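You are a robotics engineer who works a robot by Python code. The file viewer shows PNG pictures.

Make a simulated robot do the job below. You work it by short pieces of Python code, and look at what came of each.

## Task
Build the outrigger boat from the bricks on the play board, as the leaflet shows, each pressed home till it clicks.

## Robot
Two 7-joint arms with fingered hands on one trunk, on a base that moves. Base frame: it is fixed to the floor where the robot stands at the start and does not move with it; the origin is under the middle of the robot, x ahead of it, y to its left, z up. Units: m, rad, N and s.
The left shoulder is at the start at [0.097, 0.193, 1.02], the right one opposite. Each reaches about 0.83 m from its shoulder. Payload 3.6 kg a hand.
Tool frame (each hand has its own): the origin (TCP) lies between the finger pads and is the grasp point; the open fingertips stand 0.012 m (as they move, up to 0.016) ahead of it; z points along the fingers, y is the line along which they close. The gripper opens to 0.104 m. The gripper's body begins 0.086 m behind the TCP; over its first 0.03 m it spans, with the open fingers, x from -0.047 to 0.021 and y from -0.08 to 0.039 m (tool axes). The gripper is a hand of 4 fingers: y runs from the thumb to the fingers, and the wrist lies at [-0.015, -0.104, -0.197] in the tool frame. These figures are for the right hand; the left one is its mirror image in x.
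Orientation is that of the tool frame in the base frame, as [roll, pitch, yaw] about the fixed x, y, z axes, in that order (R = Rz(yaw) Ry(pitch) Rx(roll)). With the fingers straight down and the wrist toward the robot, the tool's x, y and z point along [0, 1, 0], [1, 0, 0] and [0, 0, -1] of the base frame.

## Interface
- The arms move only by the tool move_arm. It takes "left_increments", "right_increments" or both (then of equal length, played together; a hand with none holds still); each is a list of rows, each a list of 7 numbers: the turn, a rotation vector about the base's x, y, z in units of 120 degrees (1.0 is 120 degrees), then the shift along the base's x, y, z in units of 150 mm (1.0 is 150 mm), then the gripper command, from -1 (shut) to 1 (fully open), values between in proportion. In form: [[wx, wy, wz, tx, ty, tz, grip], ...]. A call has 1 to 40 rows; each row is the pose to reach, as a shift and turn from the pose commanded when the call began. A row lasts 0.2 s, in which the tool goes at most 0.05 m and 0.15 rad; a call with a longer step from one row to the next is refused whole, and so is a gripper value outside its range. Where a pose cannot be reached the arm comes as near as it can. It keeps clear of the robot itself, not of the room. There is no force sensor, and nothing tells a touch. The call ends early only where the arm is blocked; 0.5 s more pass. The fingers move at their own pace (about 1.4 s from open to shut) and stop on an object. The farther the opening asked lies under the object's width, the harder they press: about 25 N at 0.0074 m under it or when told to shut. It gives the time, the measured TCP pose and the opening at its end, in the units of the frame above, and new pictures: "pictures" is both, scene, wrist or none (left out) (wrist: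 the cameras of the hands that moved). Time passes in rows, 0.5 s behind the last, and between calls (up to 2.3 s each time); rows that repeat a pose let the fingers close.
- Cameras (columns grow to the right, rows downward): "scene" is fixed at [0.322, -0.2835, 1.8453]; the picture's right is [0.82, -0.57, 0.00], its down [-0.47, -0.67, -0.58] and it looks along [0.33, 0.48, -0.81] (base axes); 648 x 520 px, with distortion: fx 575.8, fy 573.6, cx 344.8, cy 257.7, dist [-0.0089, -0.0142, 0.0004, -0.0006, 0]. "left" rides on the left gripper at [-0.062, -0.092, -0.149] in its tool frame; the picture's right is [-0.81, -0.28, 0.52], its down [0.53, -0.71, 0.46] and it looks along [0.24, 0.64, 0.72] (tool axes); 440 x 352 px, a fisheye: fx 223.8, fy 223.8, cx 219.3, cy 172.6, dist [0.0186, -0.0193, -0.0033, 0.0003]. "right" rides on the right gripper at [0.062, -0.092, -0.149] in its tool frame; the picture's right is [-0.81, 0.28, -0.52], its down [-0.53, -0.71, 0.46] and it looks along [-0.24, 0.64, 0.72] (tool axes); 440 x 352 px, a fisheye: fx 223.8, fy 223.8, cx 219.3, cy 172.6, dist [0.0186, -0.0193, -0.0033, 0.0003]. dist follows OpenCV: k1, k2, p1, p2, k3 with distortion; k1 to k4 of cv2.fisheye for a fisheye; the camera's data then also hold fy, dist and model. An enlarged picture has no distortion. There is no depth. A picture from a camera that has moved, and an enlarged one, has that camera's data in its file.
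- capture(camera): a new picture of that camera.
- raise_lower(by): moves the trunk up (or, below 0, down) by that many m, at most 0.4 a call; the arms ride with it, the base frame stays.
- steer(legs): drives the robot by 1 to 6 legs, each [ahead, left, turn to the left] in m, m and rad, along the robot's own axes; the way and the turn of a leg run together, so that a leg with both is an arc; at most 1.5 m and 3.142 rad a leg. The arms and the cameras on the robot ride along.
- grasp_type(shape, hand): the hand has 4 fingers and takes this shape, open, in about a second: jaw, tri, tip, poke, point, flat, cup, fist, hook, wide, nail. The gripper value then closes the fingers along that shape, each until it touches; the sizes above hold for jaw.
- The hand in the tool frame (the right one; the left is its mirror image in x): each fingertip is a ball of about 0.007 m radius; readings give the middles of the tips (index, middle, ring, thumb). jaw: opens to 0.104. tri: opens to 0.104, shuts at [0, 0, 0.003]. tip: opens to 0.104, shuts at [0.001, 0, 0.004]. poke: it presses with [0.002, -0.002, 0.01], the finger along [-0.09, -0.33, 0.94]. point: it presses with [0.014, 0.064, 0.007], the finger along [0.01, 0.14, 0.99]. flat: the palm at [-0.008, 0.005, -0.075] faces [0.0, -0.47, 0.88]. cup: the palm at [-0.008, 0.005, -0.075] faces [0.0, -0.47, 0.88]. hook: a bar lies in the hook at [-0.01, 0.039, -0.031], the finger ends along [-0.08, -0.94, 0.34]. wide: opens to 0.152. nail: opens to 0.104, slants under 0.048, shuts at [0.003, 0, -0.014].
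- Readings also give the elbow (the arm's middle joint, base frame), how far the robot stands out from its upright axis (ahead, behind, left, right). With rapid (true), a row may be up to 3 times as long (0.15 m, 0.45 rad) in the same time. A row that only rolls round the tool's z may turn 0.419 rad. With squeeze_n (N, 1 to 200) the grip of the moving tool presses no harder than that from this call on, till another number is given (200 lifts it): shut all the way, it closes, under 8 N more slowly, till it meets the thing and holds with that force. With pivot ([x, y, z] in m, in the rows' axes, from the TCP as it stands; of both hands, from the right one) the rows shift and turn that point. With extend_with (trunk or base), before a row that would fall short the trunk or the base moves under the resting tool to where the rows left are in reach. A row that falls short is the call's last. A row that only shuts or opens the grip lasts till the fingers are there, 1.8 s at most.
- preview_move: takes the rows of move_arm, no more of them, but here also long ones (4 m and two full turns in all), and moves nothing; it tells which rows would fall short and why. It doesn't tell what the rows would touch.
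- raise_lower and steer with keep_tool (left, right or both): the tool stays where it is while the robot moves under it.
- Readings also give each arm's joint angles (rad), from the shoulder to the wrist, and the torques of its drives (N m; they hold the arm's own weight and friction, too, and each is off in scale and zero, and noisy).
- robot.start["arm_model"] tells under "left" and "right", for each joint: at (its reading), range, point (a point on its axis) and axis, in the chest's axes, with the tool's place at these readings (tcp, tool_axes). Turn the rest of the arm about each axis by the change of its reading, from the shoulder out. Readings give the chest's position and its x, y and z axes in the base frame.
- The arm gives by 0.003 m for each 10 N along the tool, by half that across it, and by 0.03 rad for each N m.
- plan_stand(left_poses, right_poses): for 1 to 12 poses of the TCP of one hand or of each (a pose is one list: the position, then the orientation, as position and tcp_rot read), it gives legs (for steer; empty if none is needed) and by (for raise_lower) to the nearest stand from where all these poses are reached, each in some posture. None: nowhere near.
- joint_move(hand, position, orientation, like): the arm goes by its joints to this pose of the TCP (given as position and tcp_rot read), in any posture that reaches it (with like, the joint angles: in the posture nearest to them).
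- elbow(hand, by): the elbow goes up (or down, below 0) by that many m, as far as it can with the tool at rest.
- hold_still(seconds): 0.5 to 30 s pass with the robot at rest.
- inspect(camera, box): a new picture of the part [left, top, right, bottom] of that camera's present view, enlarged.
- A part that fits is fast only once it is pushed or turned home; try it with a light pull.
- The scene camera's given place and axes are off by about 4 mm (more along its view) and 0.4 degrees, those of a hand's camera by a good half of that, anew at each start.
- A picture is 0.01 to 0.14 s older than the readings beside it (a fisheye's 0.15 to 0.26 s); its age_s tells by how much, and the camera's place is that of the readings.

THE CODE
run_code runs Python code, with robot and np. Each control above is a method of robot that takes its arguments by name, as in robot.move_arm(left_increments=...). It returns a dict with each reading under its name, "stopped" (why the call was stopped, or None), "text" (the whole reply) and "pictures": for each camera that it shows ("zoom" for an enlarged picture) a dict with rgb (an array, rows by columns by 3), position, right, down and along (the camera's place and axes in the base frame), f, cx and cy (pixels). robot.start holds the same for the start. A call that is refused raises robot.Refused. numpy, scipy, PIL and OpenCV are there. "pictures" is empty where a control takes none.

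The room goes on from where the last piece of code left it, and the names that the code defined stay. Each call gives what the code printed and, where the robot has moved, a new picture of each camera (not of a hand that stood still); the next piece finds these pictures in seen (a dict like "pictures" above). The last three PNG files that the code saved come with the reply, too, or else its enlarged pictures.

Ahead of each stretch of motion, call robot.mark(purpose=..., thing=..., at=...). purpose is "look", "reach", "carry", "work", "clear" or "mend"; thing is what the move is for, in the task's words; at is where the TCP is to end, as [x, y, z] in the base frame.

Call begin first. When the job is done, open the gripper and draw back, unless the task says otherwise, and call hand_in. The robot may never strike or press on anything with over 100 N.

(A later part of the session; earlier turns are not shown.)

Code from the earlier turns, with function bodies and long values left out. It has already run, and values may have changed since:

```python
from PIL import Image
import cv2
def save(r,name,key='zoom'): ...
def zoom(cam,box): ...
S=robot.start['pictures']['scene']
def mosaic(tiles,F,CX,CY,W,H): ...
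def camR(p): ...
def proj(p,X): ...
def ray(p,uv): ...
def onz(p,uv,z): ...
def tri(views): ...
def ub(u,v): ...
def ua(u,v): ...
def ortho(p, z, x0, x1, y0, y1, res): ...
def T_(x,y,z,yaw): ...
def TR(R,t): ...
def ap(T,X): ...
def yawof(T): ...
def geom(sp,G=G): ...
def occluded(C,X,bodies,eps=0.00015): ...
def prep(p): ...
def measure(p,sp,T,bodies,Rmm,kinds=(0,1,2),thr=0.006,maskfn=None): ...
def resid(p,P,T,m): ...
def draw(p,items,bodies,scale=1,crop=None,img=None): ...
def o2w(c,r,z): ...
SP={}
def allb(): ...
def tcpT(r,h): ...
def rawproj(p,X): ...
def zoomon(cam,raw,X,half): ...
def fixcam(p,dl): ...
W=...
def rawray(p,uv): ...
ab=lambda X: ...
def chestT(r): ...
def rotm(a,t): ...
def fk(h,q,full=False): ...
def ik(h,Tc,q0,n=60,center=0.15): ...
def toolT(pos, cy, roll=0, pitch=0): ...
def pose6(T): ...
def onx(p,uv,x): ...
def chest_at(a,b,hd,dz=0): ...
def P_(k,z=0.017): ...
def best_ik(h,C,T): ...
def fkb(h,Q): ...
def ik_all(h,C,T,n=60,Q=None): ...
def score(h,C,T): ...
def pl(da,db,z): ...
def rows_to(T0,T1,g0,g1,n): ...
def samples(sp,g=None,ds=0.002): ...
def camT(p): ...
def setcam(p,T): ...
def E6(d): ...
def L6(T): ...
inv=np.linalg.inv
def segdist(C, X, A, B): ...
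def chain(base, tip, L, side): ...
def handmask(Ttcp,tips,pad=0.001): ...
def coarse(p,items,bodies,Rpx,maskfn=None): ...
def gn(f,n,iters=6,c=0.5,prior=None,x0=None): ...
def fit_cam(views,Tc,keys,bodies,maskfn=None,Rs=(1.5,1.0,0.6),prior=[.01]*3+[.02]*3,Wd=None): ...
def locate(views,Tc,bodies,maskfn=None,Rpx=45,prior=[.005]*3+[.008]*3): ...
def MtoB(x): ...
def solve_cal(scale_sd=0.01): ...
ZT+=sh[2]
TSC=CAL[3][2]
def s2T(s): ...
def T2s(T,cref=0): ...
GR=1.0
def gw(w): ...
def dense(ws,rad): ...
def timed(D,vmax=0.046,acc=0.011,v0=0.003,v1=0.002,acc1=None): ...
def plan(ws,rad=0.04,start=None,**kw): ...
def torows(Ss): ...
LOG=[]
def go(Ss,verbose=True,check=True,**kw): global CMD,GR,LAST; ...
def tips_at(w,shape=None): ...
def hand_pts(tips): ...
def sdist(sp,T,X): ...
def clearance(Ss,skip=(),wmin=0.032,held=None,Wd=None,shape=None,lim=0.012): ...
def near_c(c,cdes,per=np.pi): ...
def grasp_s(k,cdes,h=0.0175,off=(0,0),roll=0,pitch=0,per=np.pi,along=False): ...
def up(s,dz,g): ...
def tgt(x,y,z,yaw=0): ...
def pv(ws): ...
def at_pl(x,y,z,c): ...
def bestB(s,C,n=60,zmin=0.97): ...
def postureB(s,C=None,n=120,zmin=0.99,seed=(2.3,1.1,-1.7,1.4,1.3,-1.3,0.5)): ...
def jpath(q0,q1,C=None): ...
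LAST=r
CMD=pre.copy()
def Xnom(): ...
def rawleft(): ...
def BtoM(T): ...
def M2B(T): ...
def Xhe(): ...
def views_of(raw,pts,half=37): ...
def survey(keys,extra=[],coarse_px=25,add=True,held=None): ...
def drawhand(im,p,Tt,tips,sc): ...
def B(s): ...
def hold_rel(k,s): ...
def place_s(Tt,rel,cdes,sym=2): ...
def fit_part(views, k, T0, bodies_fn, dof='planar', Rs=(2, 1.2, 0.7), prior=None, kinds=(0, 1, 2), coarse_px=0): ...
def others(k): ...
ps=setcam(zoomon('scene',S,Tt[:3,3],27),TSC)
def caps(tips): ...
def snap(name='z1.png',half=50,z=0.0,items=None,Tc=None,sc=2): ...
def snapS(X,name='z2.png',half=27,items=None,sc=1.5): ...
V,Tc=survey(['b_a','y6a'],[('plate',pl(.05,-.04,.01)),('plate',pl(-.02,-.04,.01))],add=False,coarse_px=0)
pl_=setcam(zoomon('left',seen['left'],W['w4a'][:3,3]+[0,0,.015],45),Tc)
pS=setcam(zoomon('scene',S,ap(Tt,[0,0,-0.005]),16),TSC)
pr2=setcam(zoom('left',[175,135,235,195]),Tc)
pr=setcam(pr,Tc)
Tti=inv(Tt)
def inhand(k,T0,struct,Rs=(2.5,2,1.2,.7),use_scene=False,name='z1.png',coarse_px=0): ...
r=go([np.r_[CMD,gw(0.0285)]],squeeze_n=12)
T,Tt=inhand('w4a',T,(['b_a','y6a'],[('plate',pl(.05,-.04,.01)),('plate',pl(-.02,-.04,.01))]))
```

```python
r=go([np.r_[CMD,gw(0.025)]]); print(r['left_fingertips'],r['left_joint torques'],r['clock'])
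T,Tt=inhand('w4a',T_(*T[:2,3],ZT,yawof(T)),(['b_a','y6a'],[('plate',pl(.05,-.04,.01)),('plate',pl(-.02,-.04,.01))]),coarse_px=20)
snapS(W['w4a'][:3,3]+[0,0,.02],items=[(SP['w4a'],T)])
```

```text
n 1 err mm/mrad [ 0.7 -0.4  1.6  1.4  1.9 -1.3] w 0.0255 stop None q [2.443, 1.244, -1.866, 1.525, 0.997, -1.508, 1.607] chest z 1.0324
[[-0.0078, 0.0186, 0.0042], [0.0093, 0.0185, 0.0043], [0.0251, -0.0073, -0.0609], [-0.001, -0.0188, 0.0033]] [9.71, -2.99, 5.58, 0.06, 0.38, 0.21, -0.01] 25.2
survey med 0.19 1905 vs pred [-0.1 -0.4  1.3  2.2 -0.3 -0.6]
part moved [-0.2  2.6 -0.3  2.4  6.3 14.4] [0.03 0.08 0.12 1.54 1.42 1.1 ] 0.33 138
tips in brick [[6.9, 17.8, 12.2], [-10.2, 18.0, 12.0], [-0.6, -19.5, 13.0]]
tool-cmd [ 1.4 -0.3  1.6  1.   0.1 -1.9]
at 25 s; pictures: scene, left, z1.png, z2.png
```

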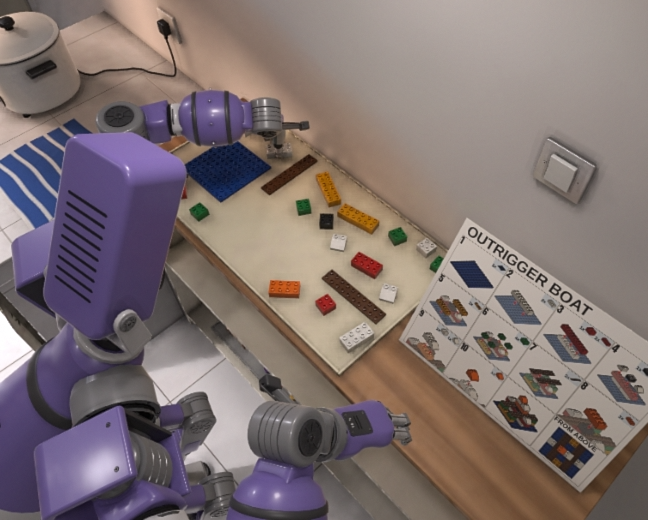

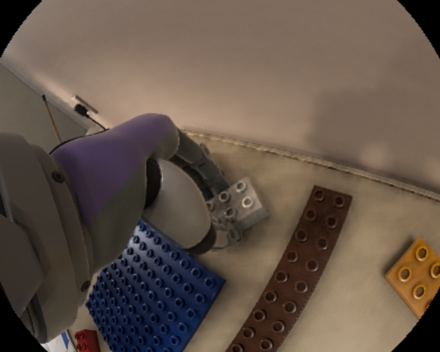

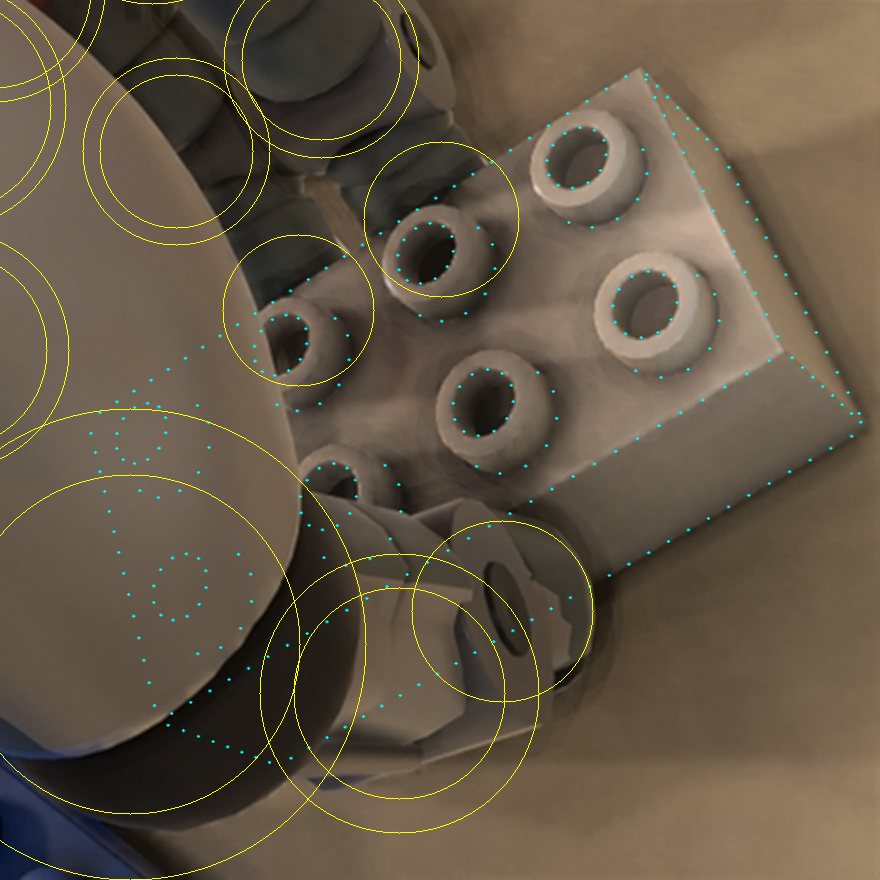

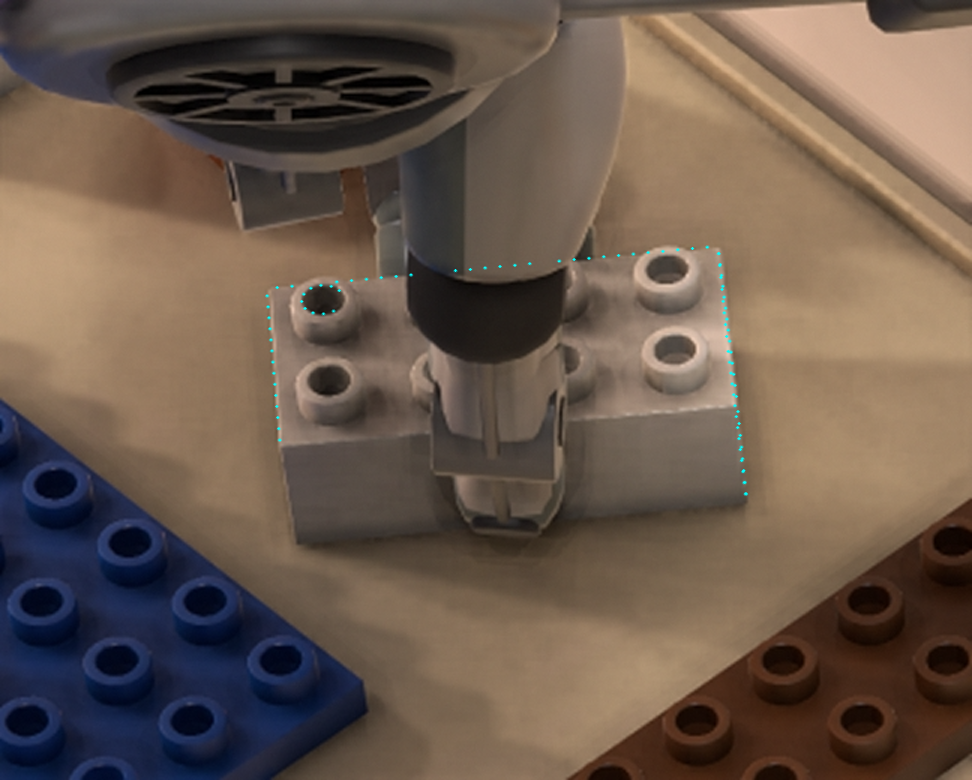

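```python
W['w4a']=T_(*T[:2,3],ZT,yawof(T)); REL=inv(Tt)@T
robot.mark(purpose='carry',thing='white 2x4 brick',at=ps[:3].tolist() if False else [0.6824,0.7126,0.83])
r=go(plan([up(CMD,0.015,GR)],vmax=0.008)); print(r['left_fingertips'],r['left_joint torques'],r['clock'])
T,Tt=inhand('w4a',TR(np.eye(3),[0,0,0.0135])@W['w4a'],(['b_a','y6a'],[('plate',pl(.05,-.04,.01)),('plate',pl(-.02,-.04,.01))]),coarse_px=20)
snapS(W['w4a'][:3,3]+[0,0,.03],items=[(SP['w4a'],T)])
print((L6(inv(REL)@inv(Tt)@T)*1e3).round(1))
```

```text
n 3 err mm/mrad [ 0.6  0.9 -1.4  2.4  4.9  1.9] w 0.0244 stop None q [2.461, 1.244, -1.847, 1.522, 1.005, -1.538, 1.583] chest z 1.0323
[[-0.0091, 0.0196, 0.0034], [0.0093, 0.0185, 0.0043], [0.0248, -0.0066, -0.0576], [0.0002, -0.0193, 0.0028]] [12.34, -3.64, 7.1, -0.6, -0.57, 0.06, 0.06] 26.3
survey med 0.17 2004 vs pred [ 0.2 -0.1  1.  -0.8 -0.3  0.8]
part moved [ -0.8   0.8  -2.  -57.8   3.5 -22.8] [0.06 0.15 0.29 3.27 2.4  1.82] 0.8 99
tips in brick [[8.8, 17.2, 14.8], [-9.6, 16.0, 13.8], [-0.3, -21.7, 13.2]]
tool-cmd [ 1.5 -0.4 -0.7  0.5  2.3  1.9]
[ -0.9   1.   -0.9 -56.5  -5.  -22.6]
at 26 s; pictures: scene, left, z1.png, z2.png
```

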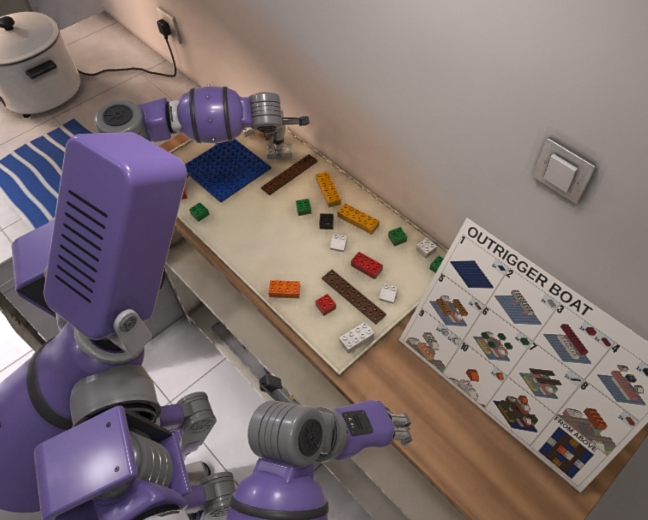

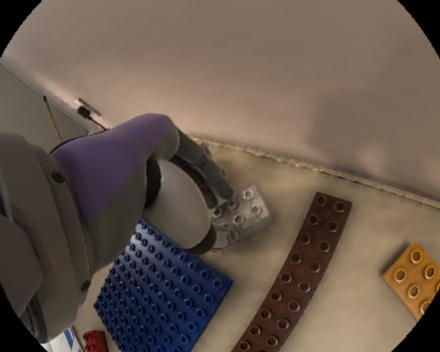

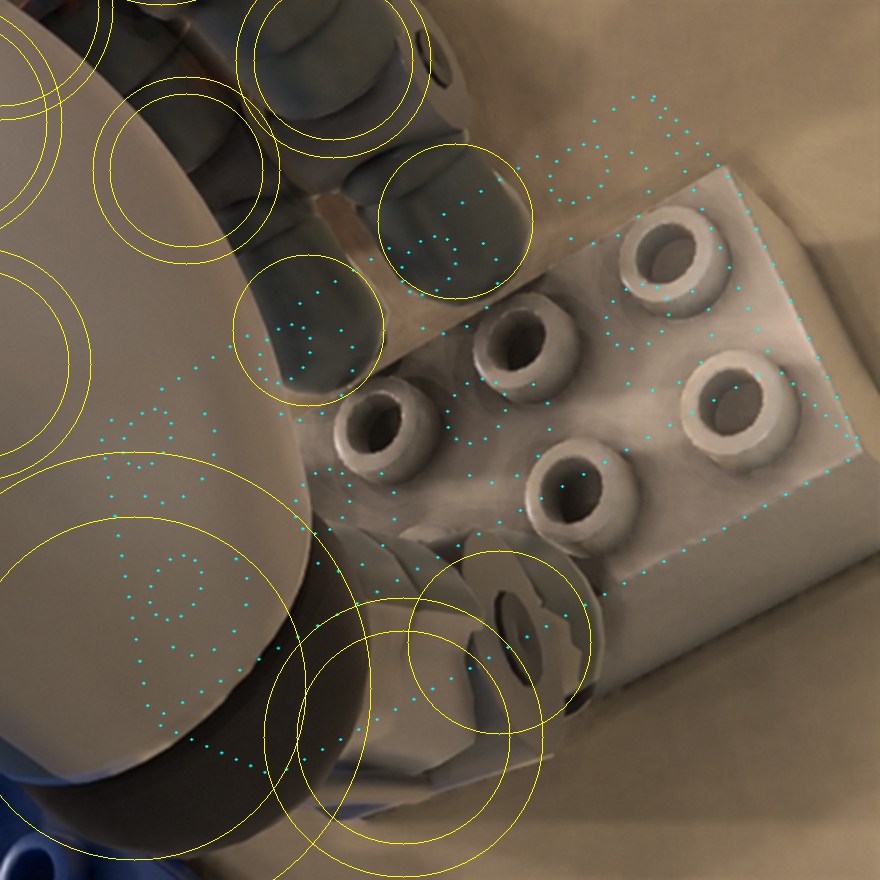

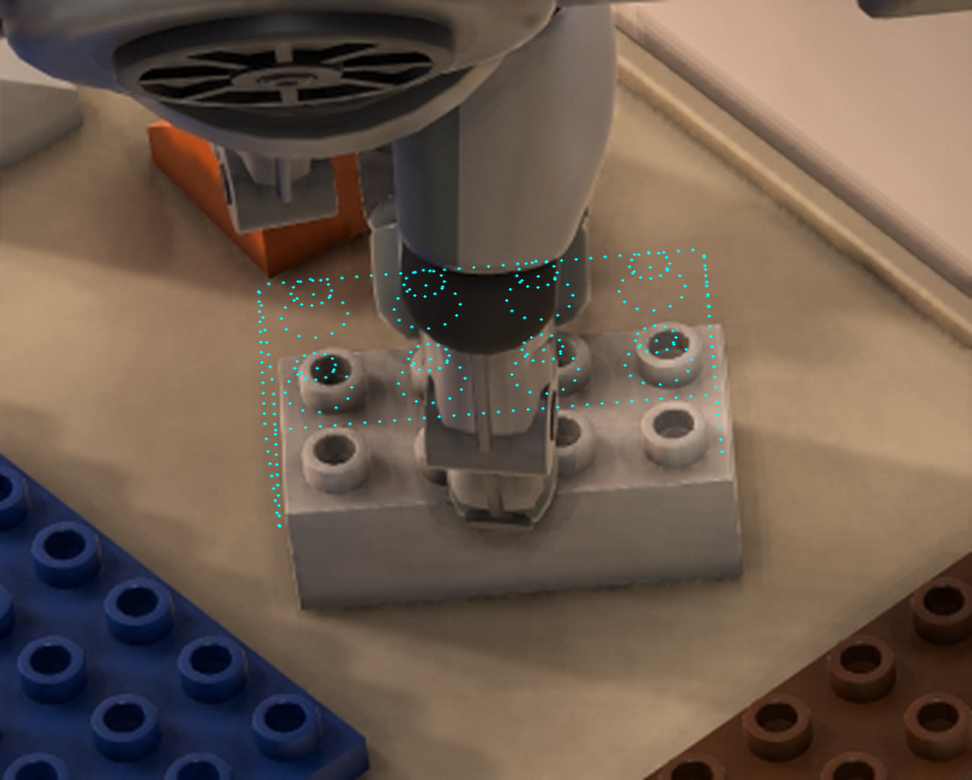

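```python
ps_=setcam(zoomon('scene',S,W['w4a'][:3,3],40),TSC); V,Tc=survey(['b_a','y6a'],[('plate',pl(.05,-.04,.01))],add=False); Tt=Tc@inv(Xhe()); mk=handmask(Tt,LAST['left_fingertips'],0.002)
pl_=setcam(zoomon('left',rawleft(),W['w4a'][:3,3]+[0,0,.015],45),Tc)
T,sd,rr=fit_part([(ps_,mk),(pl_,mk)],'w4a',W['w4a'],others('w4a'),Rs=(2,2,1.2,.7)); print(L6(inv(W['w4a'])@T).round(4),np.median(abs(rr))); W['w4a']=T
def fingerpic(name=None):
    p=zoom('left',[180,150,260,230]); q=zoom('left',[180,190,260,270])
    return p,q
FP={}
FP['free24']=zoom('left',[170,155,270,255])
gs=grasp_s('w4a',55,h=0.0125)
robot.mark(purpose='mend',thing='white 2x4 brick',at=gs[:3].tolist())
r=go([np.r_[CMD,gw(0.040)]]+list(plan([B(up(gs,0,gw(0.040)))],start=np.r_[CMD,gw(0.040)]))); print(r['left_fingertips'],r['left_joint torques'])
FP['open40']=zoom('left',[170,155,270,255])
r=go([np.r_[CMD,gw(w_)] for w_ in(0.035,0.031,0.028)]); print(r['left_fingertips'],r['left_joint torques'])
FP['g28']=zoom('left',[170,155,270,255])
Image.fromarray(np.clip((np.hstack([cv2.resize(FP[k]['rgb'],None,fx=1.5,fy=1.5,interpolation=cv2.INTER_CUBIC) for k in FP])/255.)**0.7*255,0,255).astype(np.uint8)).save('z1.png')
```

```text
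survey med 0.25 1038 vs pred [-0.   0.   0.8  0.1  0.5 -0.1]
[ 0.0006 -0.0021 -0.      0.      0.     -0.0272] 0.4689288319123066
n 4 err mm/mrad [0.4 0.8 0.8 1.1 2.9 0.9] w 0.0391 stop None q [2.424, 1.248, -1.85, 1.527, 0.993, -1.499, 1.6] chest z 1.0323
[[-0.0086, 0.0259, 0.0037], [0.0076, 0.027, 0.0039], [0.0246, -0.0075, -0.0553], [0.0005, -0.028, 0.0025]] [12.14, -2.13, 6.89, -0.74, -0.5, -0.04, 0.1]
n 3 err mm/mrad [-0.2  1.6  2.4  2.1  2.9 -1.3] w 0.0281 stop None q [2.426, 1.248, -1.848, 1.527, 0.993, -1.503, 1.599] chest z 1.0324
[[-0.0078, 0.0202, 0.0032], [0.0088, 0.0199, 0.0034], [0.0248, -0.0067, -0.0574], [-0.0002, -0.0193, 0.0012]] [10.08, -3.08, 5.3, -0.2, 0.23, 0.03, 0.03]
at 30 s; pictures: scene, left, z1.png
```

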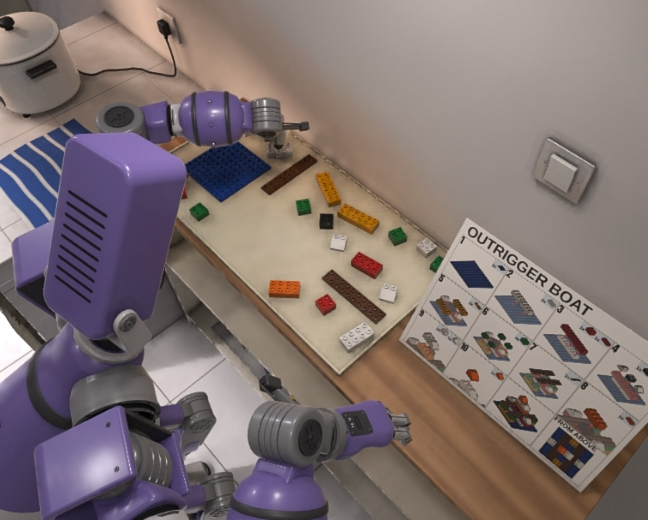

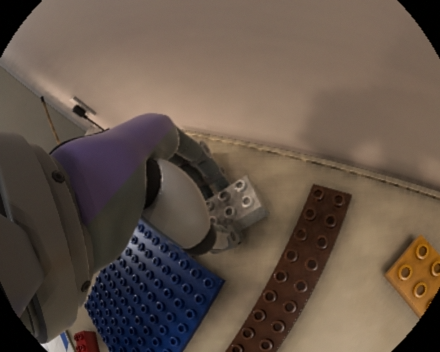

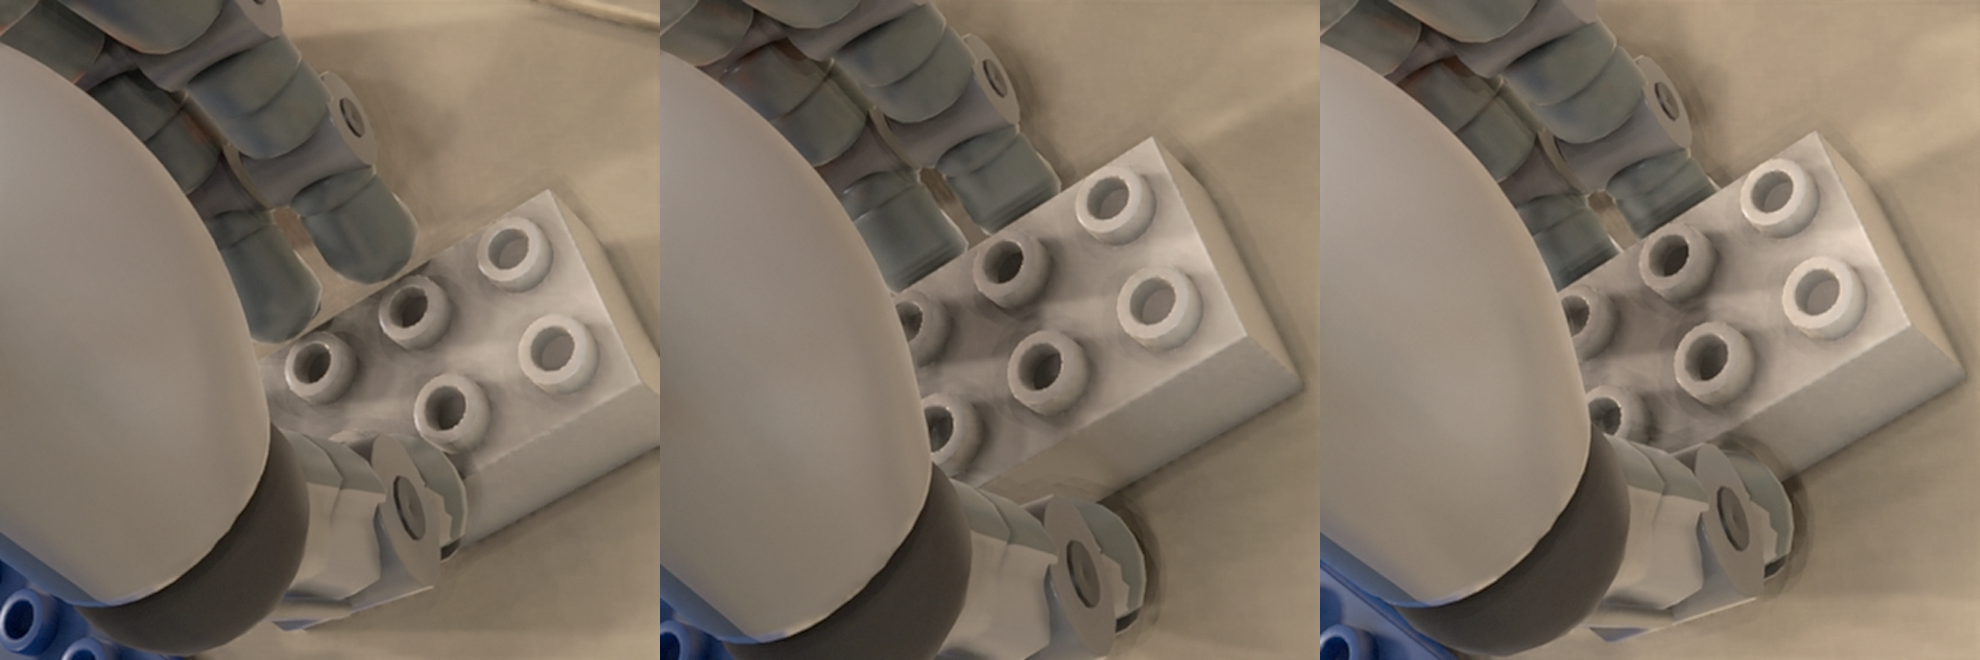

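```python
robot.mark(purpose='carry',thing='white 2x4 brick',at=[0.6824,0.7126,0.83])
r=go(plan([up(CMD,0.010,GR)],vmax=0.004)); print(r['left_fingertips'],r['left_joint torques'])
FP['lift']=zoom('left',[170,155,270,255])
Image.fromarray(np.clip((np.hstack([cv2.resize(FP[k]['rgb'],None,fx=1.5,fy=1.5,interpolation=cv2.INTER_CUBIC) for k in ['g28','lift']])/255.)**0.7*255,0,255).astype(np.uint8)).save('z1.png')
snapS(W['w4a'][:3,3]+[0,0,.02],items=[(SP['w4a'],W['w4a'])])
```

```text
n 3 err mm/mrad [-0.5 -1.1  0.4  2.1  2.9  0.9] w 0.0274 stop None q [2.438, 1.248, -1.836, 1.527, 0.997, -1.522, 1.587] chest z 1.0324
[[-0.0083, 0.0213, 0.0033], [0.009, 0.0212, 0.0042], [0.0248, -0.0067, -0.0574], [0.0001, -0.0224, 0.0018]] [10.49, -3.05, 5.59, -0.38, -0.05, 0.09, -0.02]
at 31 s; pictures: scene, left, z1.png, z2.png
```

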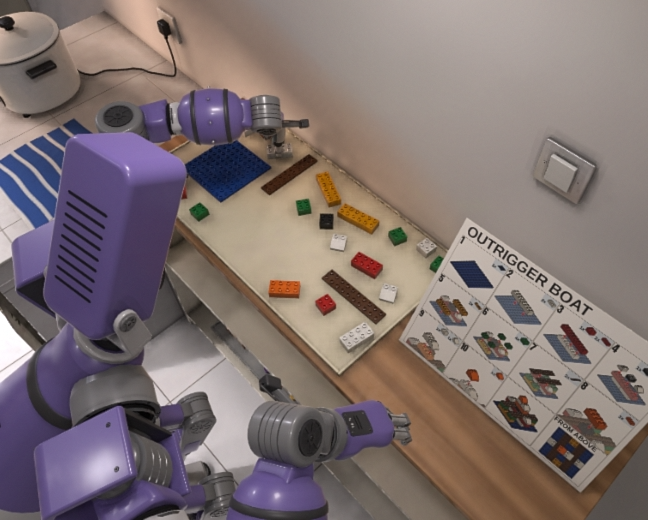

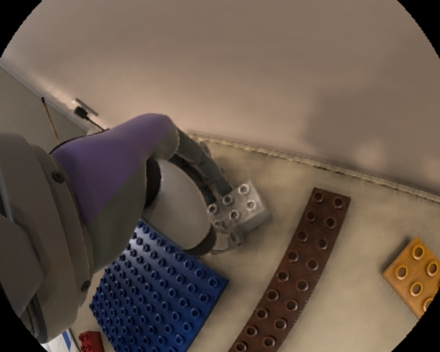

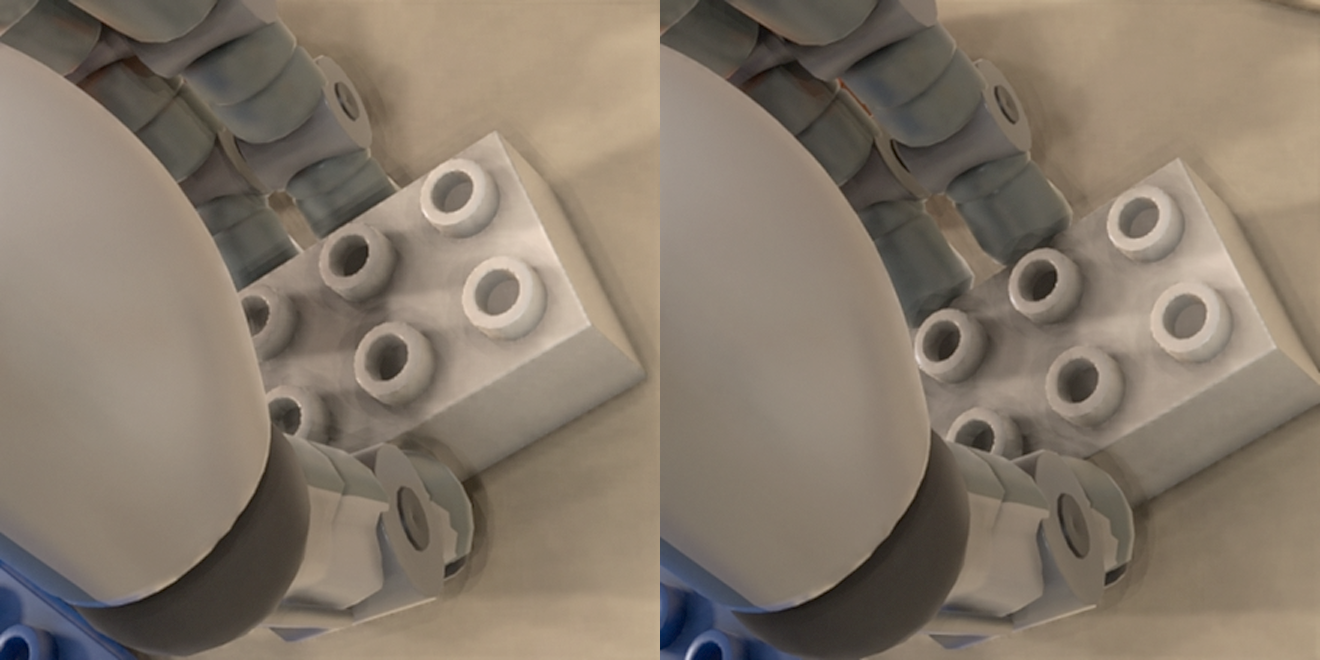

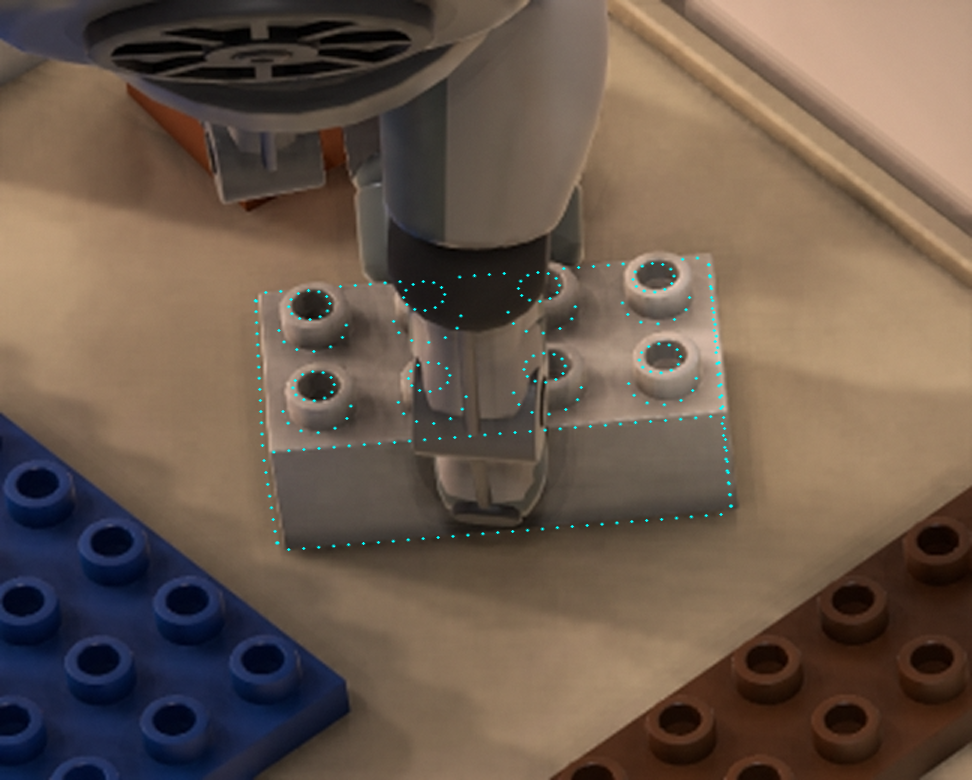

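```python
T,Tt=inhand('w4a',W['w4a'],(['b_a','y6a'],[('plate',pl(.05,-.04,.01)),('plate',pl(-.02,-.04,.01))]),coarse_px=20,use_scene=True)
def jac(r_):
    C=chestT(r_); T,P,Ax=fk('left',r_['left_joint angles'],True); T=C@T;P=ap(C,P);Ax=Ax@C[:3,:3].T
    return np.cross(Ax,T[:3,3]-P).T,Ax.T,T
free=np.mean([LOG[i][2]['left_joint torques'] for i in range(len(LOG)) if LOG[i][2]['clock'] in(21.1,26.3) or (LOG[i][2]['left_width']>0.035 and LOG[i][2]['clock']>19)],0); print(free)
for c,e,r_ in LOG[4:]:
    Jv,Jw,T_c=jac(r_); dt=np.array(r_['left_joint torques'])-free; sd=np.array([.4,.4,.25,.15,.07,.08,.05])
    Fw=np.linalg.lstsq(Jv.T/sd[:,None],-dt/sd,rcond=None)[0]
    print(r_['clock'],r_['left_width'],'h',round((c[2]-ZT)*1e3,1),'F tool',(T_c[:3,:3].T@Fw).round(1),'res',((Jv.T@Fw+dt)/sd).round(1))
pS=setcam(zoomon('scene',S,ap(Tt,[0,0,0.0]),16),TSC); Image.fromarray(np.clip((cv2.resize(pS['rgb'],None,fx=1.5,fy=1.5,interpolation=cv2.INTER_CUBIC)/255.)**0.6*255,0,255).astype(np.uint8)).save('z2.png')
pr2=zoom('left',[195,175,255,255]); Image.fromarray(np.clip((cv2.resize(pr2['rgb'],None,fx=2,fy=2,interpolation=cv2.INTER_CUBIC)/255.)**0.6*255,0,255).astype(np.uint8)).save('z3.png')
```

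```text
survey med 0.19 1946 vs pred [-0.5 -0.5  1.8 -0.1 -0.3  0.3]
part moved [ 0.4  0.9 -0.4  5.8  2.1 15.4] [0.02 0.04 0.06 1.33 1.11 0.89] 0.31 317
tips in brick [[7.2, 20.8, 18.9], [-10.1, 21.0, 18.0], [-1.9, -22.7, 20.7]]
tool-cmd [ 1.  -0.3 -0.3 -1.1  0.8  0.8]
[12.33333333 -2.95666667  6.93666667 -0.7        -0.54        0.02
  0.06333333]
21.3 0.0417 h 14.5 F tool [ 0.  -0.1 -0.1] res [ 0.5 -0.4 -0.4 -0.2  0.   0.1 -0.7]
22.4 0.0183 h 14.5 F tool [ 0.1  2.3 -6.7] res [-0.2 -0.1 -0.7  1.3 -1.1  0.1 -1. ]
23.3 0.0185 h 14.5 F tool [ 0.8  1.6 -6.8] res [-0.5  0.2 -0.2  1.  -0.8  0.2 -1. ]
24.1 0.0286 h 14.5 F tool [ 0.5 -0.6 -1.5] res [-0.7 -1.3  0.1 -0.1 -0.3 -0.4 -0.1]
25.2 0.0255 h 14.5 F tool [ 0.8  1.7 -5.6] res [-0.4  0.9  0.8 -0.3  0.3  0.4 -0.6]
26.3 0.0244 h 29.5 F tool [0.3 0.2 0.4] res [-0.5 -1.2 -0.1  0.1 -0.4 -0.3 -0.3]
28.0 0.0391 h 12.2 F tool [-0.3 -0.1 -0.3] res [-0.   1.6  0.5  0.1  0.4  0.2  1. ]
29.7 0.0281 h 12.2 F tool [ 0.2  1.1 -5.2] res [ 0.3 -0.2 -0.1 -0.3  0.2 -0.1  0.4]
30.8 0.0274 h 22.2 F tool [ 0.4  0.4 -4.2] res [ 0.  -0.3 -0.3  0.2 -0.3  0.2 -1.1]
at 31 s; pictures: z1.png, z2.png, z3.png
```

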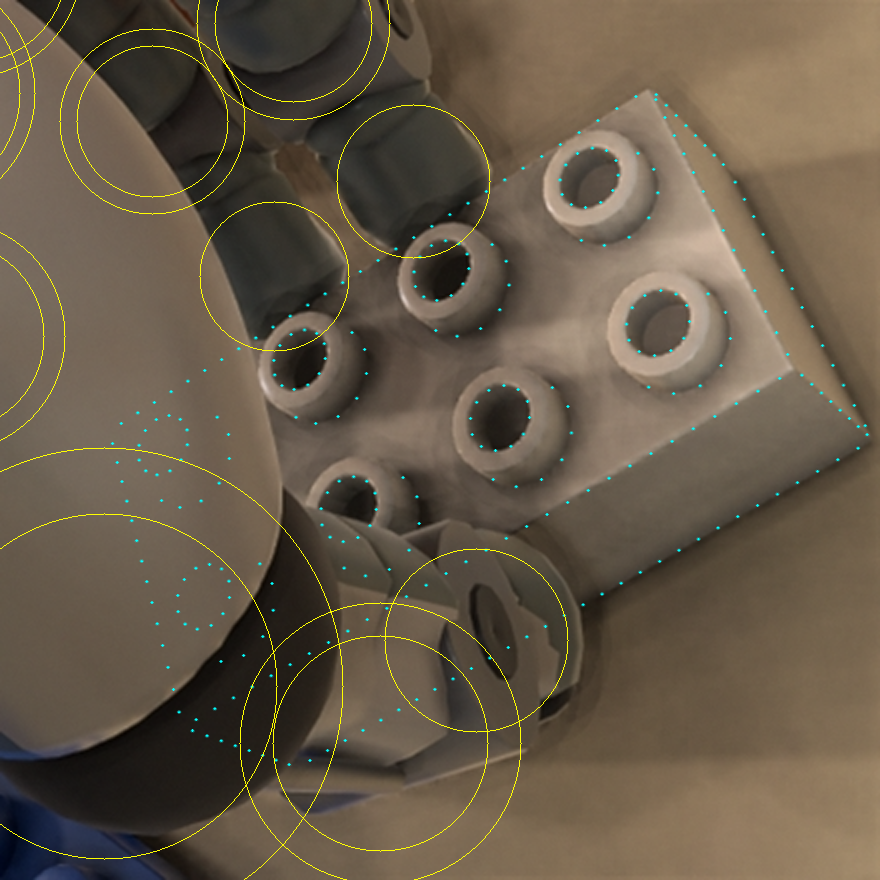

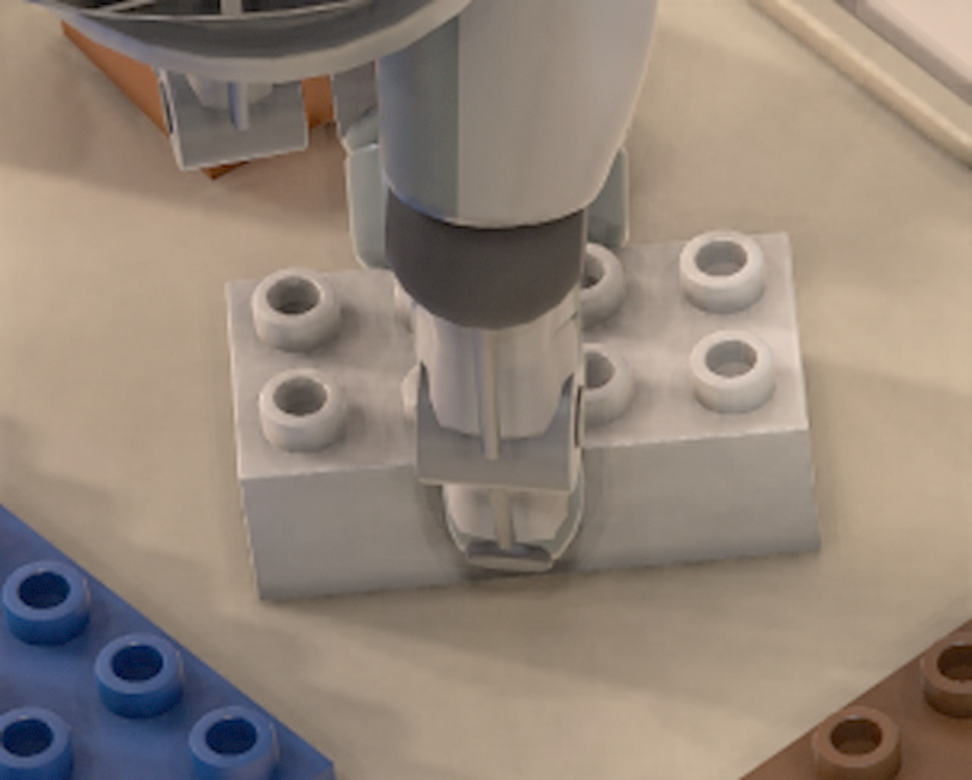

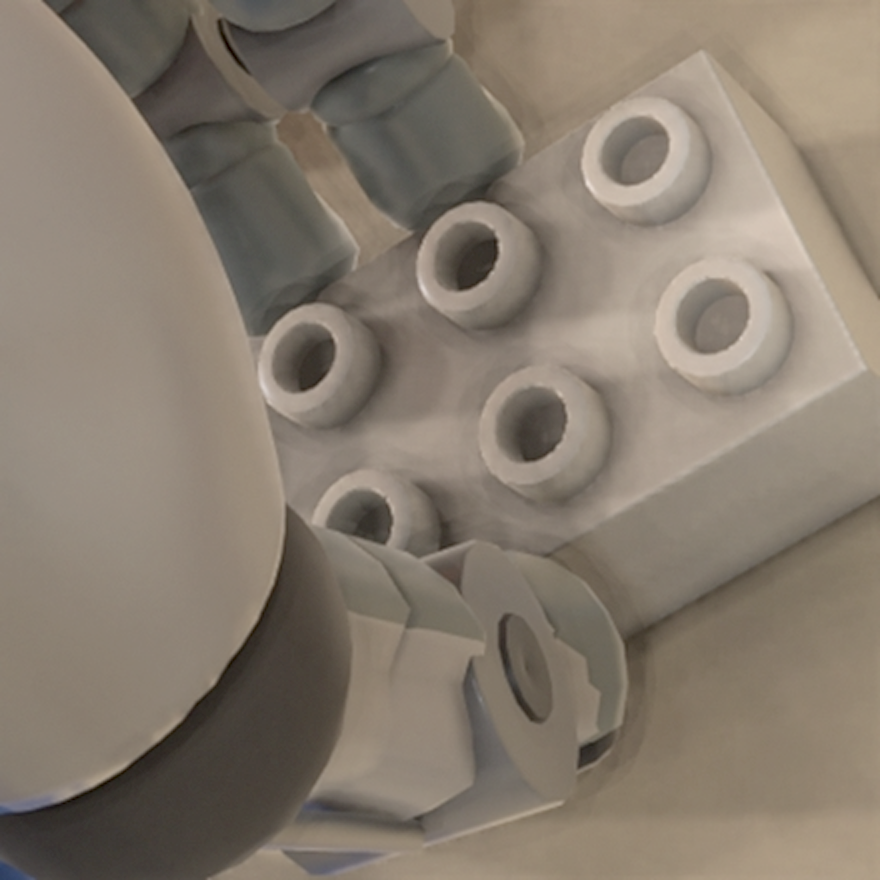

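```python
W['w4a']=T_(*T[:2,3],ZT,yawof(T))
gs=grasp_s('w4a',55,h=0.0125)
robot.mark(purpose='mend',thing='white 2x4 brick',at=gs[:3].tolist())
r=go(plan([np.r_[CMD[:2],CMD[2]+0.004,CMD[3:],gw(0.04)],B(up(gs,0.032,gw(0.045)))],0.002))
r=robot.grasp_type(shape='nail',hand='left'); LAST=r; GR=1.0; SHAPE='nail'; print(r['left_width'],r['left_fingertips'],r['left_position'])
r=go([np.r_[CMD,gw(0.042)]]); print(r['left_fingertips'],r['left_joint torques'])
def gam(im,s=1.5,g=0.7): return np.clip((cv2.resize(im,None,fx=s,fy=s,interpolation=cv2.INTER_CUBIC)/255.)**g*255,0,255).astype(np.uint8)
Image.fromarray(gam(zoom('left',[160,145,280,265])['rgb'],2)).save('z1.png'); snapS(CMD[:3],half=30)
```

```text
n 3 err mm/mrad [-0.  -0.5 -1.1 -2.3  2.9  1.9] w 0.0429 stop None q [2.477, 1.237, -1.833, 1.513, 1.011, -1.562, 1.567] chest z 1.0341
0.0916 [[0.0001, 0.0598, 0.0025], [0.0098, -0.0039, -0.0452], [0.0246, -0.0066, -0.0552], [-0.0003, -0.0588, 0.0019]] [0.7878, 0.6745, 0.852]
n 1 err mm/mrad [ 0.1 -0.8 -0.7 -2.3  2.9  1.9] w 0.0419 stop None q [2.477, 1.237, -1.833, 1.513, 1.011, -1.564, 1.567] chest z 1.0342
[[-0.0008, 0.0275, -0.0138], [0.0093, -0.0042, -0.0466], [0.0246, -0.0066, -0.0552], [-0.0008, -0.0296, -0.0154]] [12.2, -3.7, 6.65, -0.72, -0.55, 0.03, 0.0]
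at 34 s; pictures: scene, left, z1.png, z2.png
```

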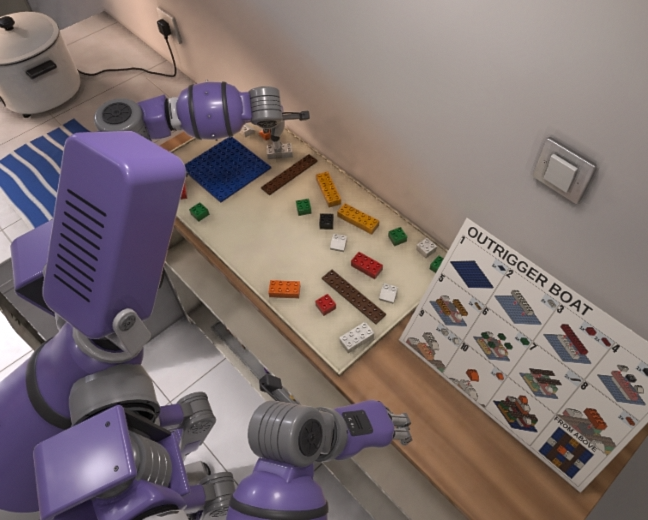

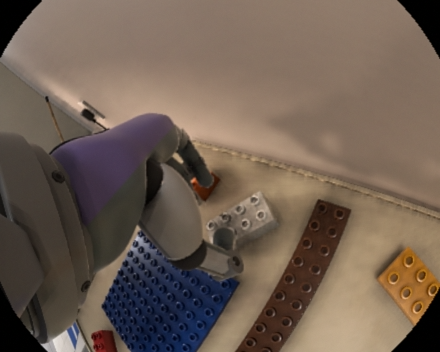

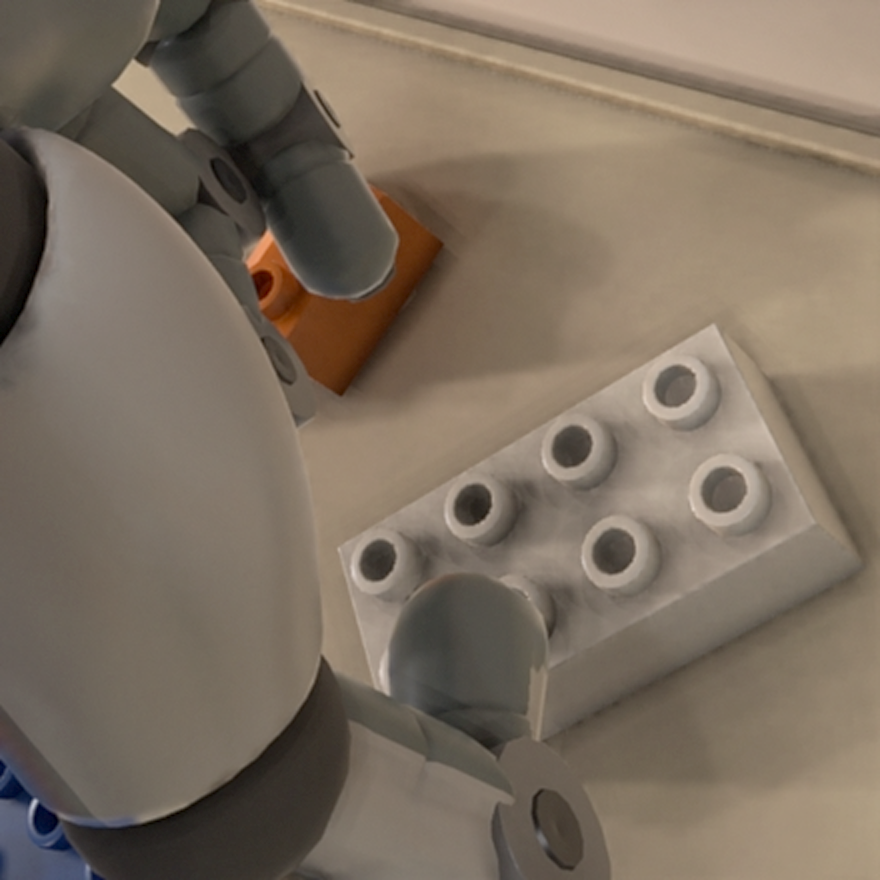

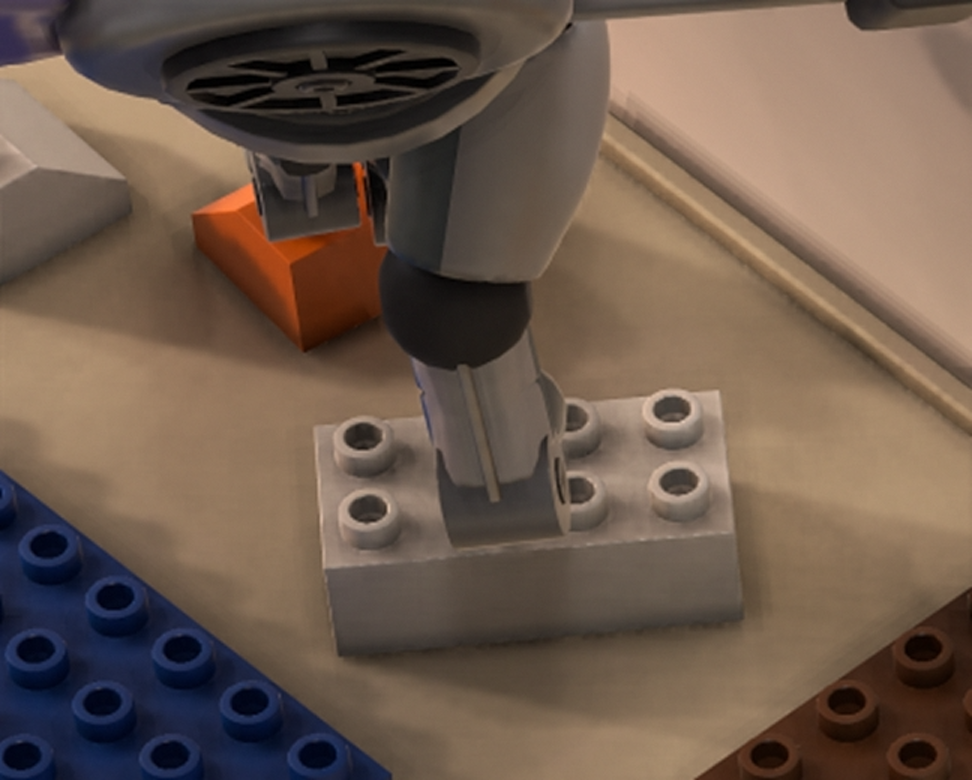

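```python
pz=setcam(zoom('left',[160,145,280,265]),Xhe())
def along_x(p,u,xs):
    d=ray(p,u)[0];c=p['position']; return [((c+d*(x-c[0])/d[0])*1e3).round(1).tolist() for x in xs]
for nm,u,xs in[('midDIP',(283,362),(0,.002,.004)),('midPIP',(227,175),(0,.002,.004)),('idxDIP',(325,108),(-.014,-.012,-.01)),('idxtip',(335,235),(-.002,0,.002)),('thIP',(558,828),(-.012,-.01,-.008)),('thtip',(467,655),(-.003,-.001,.001))]:
    print(nm,along_x(pz,np.array(u)/2,xs))
```

```text
midDIP [[0.0, 0.9, -34.3], [2.0, 4.0, -30.6], [4.0, 7.1, -26.8]]
midPIP [[0.0, 27.6, -35.9], [2.0, 31.5, -32.2], [4.0, 35.5, -28.5]]
idxDIP [[-14.0, 28.0, -35.4], [-12.0, 33.2, -30.6], [-10.0, 38.4, -25.8]]
idxtip [[-2.0, 28.4, -16.4], [0.0, 32.5, -11.9], [2.0, 36.7, -7.4]]
thIP [[-12.0, -53.4, -31.9], [-10.0, -51.8, -27.2], [-8.0, -50.2, -22.4]]
thtip [[-3.0, -30.1, -18.6], [-1.0, -27.9, -14.1], [1.0, -25.8, -9.6]]
at 34 s; pictures: 248_zoom.png
```

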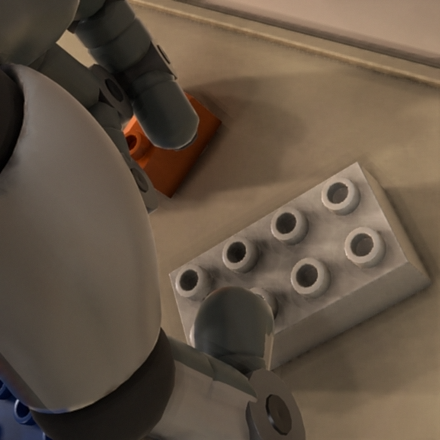

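```python
FREE={}
def force(r_,free_):
    Jv,Jw,T_c=jac(r_); dt=np.array(r_['left_joint torques'])-free_; sd=np.array([.4,.4,.25,.15,.07,.08,.05])
    return (T_c[:3,:3].T@np.linalg.lstsq(Jv.T/sd[:,None],-dt/sd,rcond=None)[0]).round(1)
gs=grasp_s('w4a',55,h=0.0005)
robot.mark(purpose='mend',thing='white 2x4 brick',at=gs[:3].tolist())
r=go(plan([B(up(gs,0,GR))],vmax=0.015)); print(r['left_fingertips'],force(r,free))
FP['n_open']=zoom('left',[160,145,280,265])
r=go([np.r_[CMD,-1.0]],squeeze_n=5); print(r['left_fingertips'],force(r,free),r['clock'])
FP['n_shut']=zoom('left',[160,145,280,265])
Image.fromarray(np.hstack([gam(FP[k]['rgb'],2) for k in['n_open','n_shut']])).save('z1.png'); snapS(CMD[:3]+[0,0,.02],half=24,items=[(SP['w4a'],W['w4a'])])
```

```text
n 5 err mm/mrad [-0.5 -0.2  0.1 -2.3  4.9  1.9] w 0.0415 stop None q [2.379, 1.239, -1.845, 1.517, 0.983, -1.482, 1.632] chest z 1.0341
[[-0.0008, 0.0275, -0.0138], [0.0093, -0.0042, -0.0466], [0.0246, -0.0066, -0.0552], [-0.0008, -0.0296, -0.0154]] [ 0.3 -0.6 -0.8]
n 1 err mm/mrad [ 0.1 -0.2  1.9 -2.3  1.9  0.7] w 0.0249 stop None q [2.382, 1.239, -1.843, 1.518, 0.983, -1.484, 1.632] chest z 1.0342
[[-0.0035, 0.0179, -0.0126], [0.0093, -0.0028, -0.0479], [0.0256, -0.0072, -0.0559], [-0.0018, -0.0215, -0.0155]] [ 1.  -1.3 -5.4] 37.0
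at 37 s; pictures: scene, left, z1.png, z2.png
```

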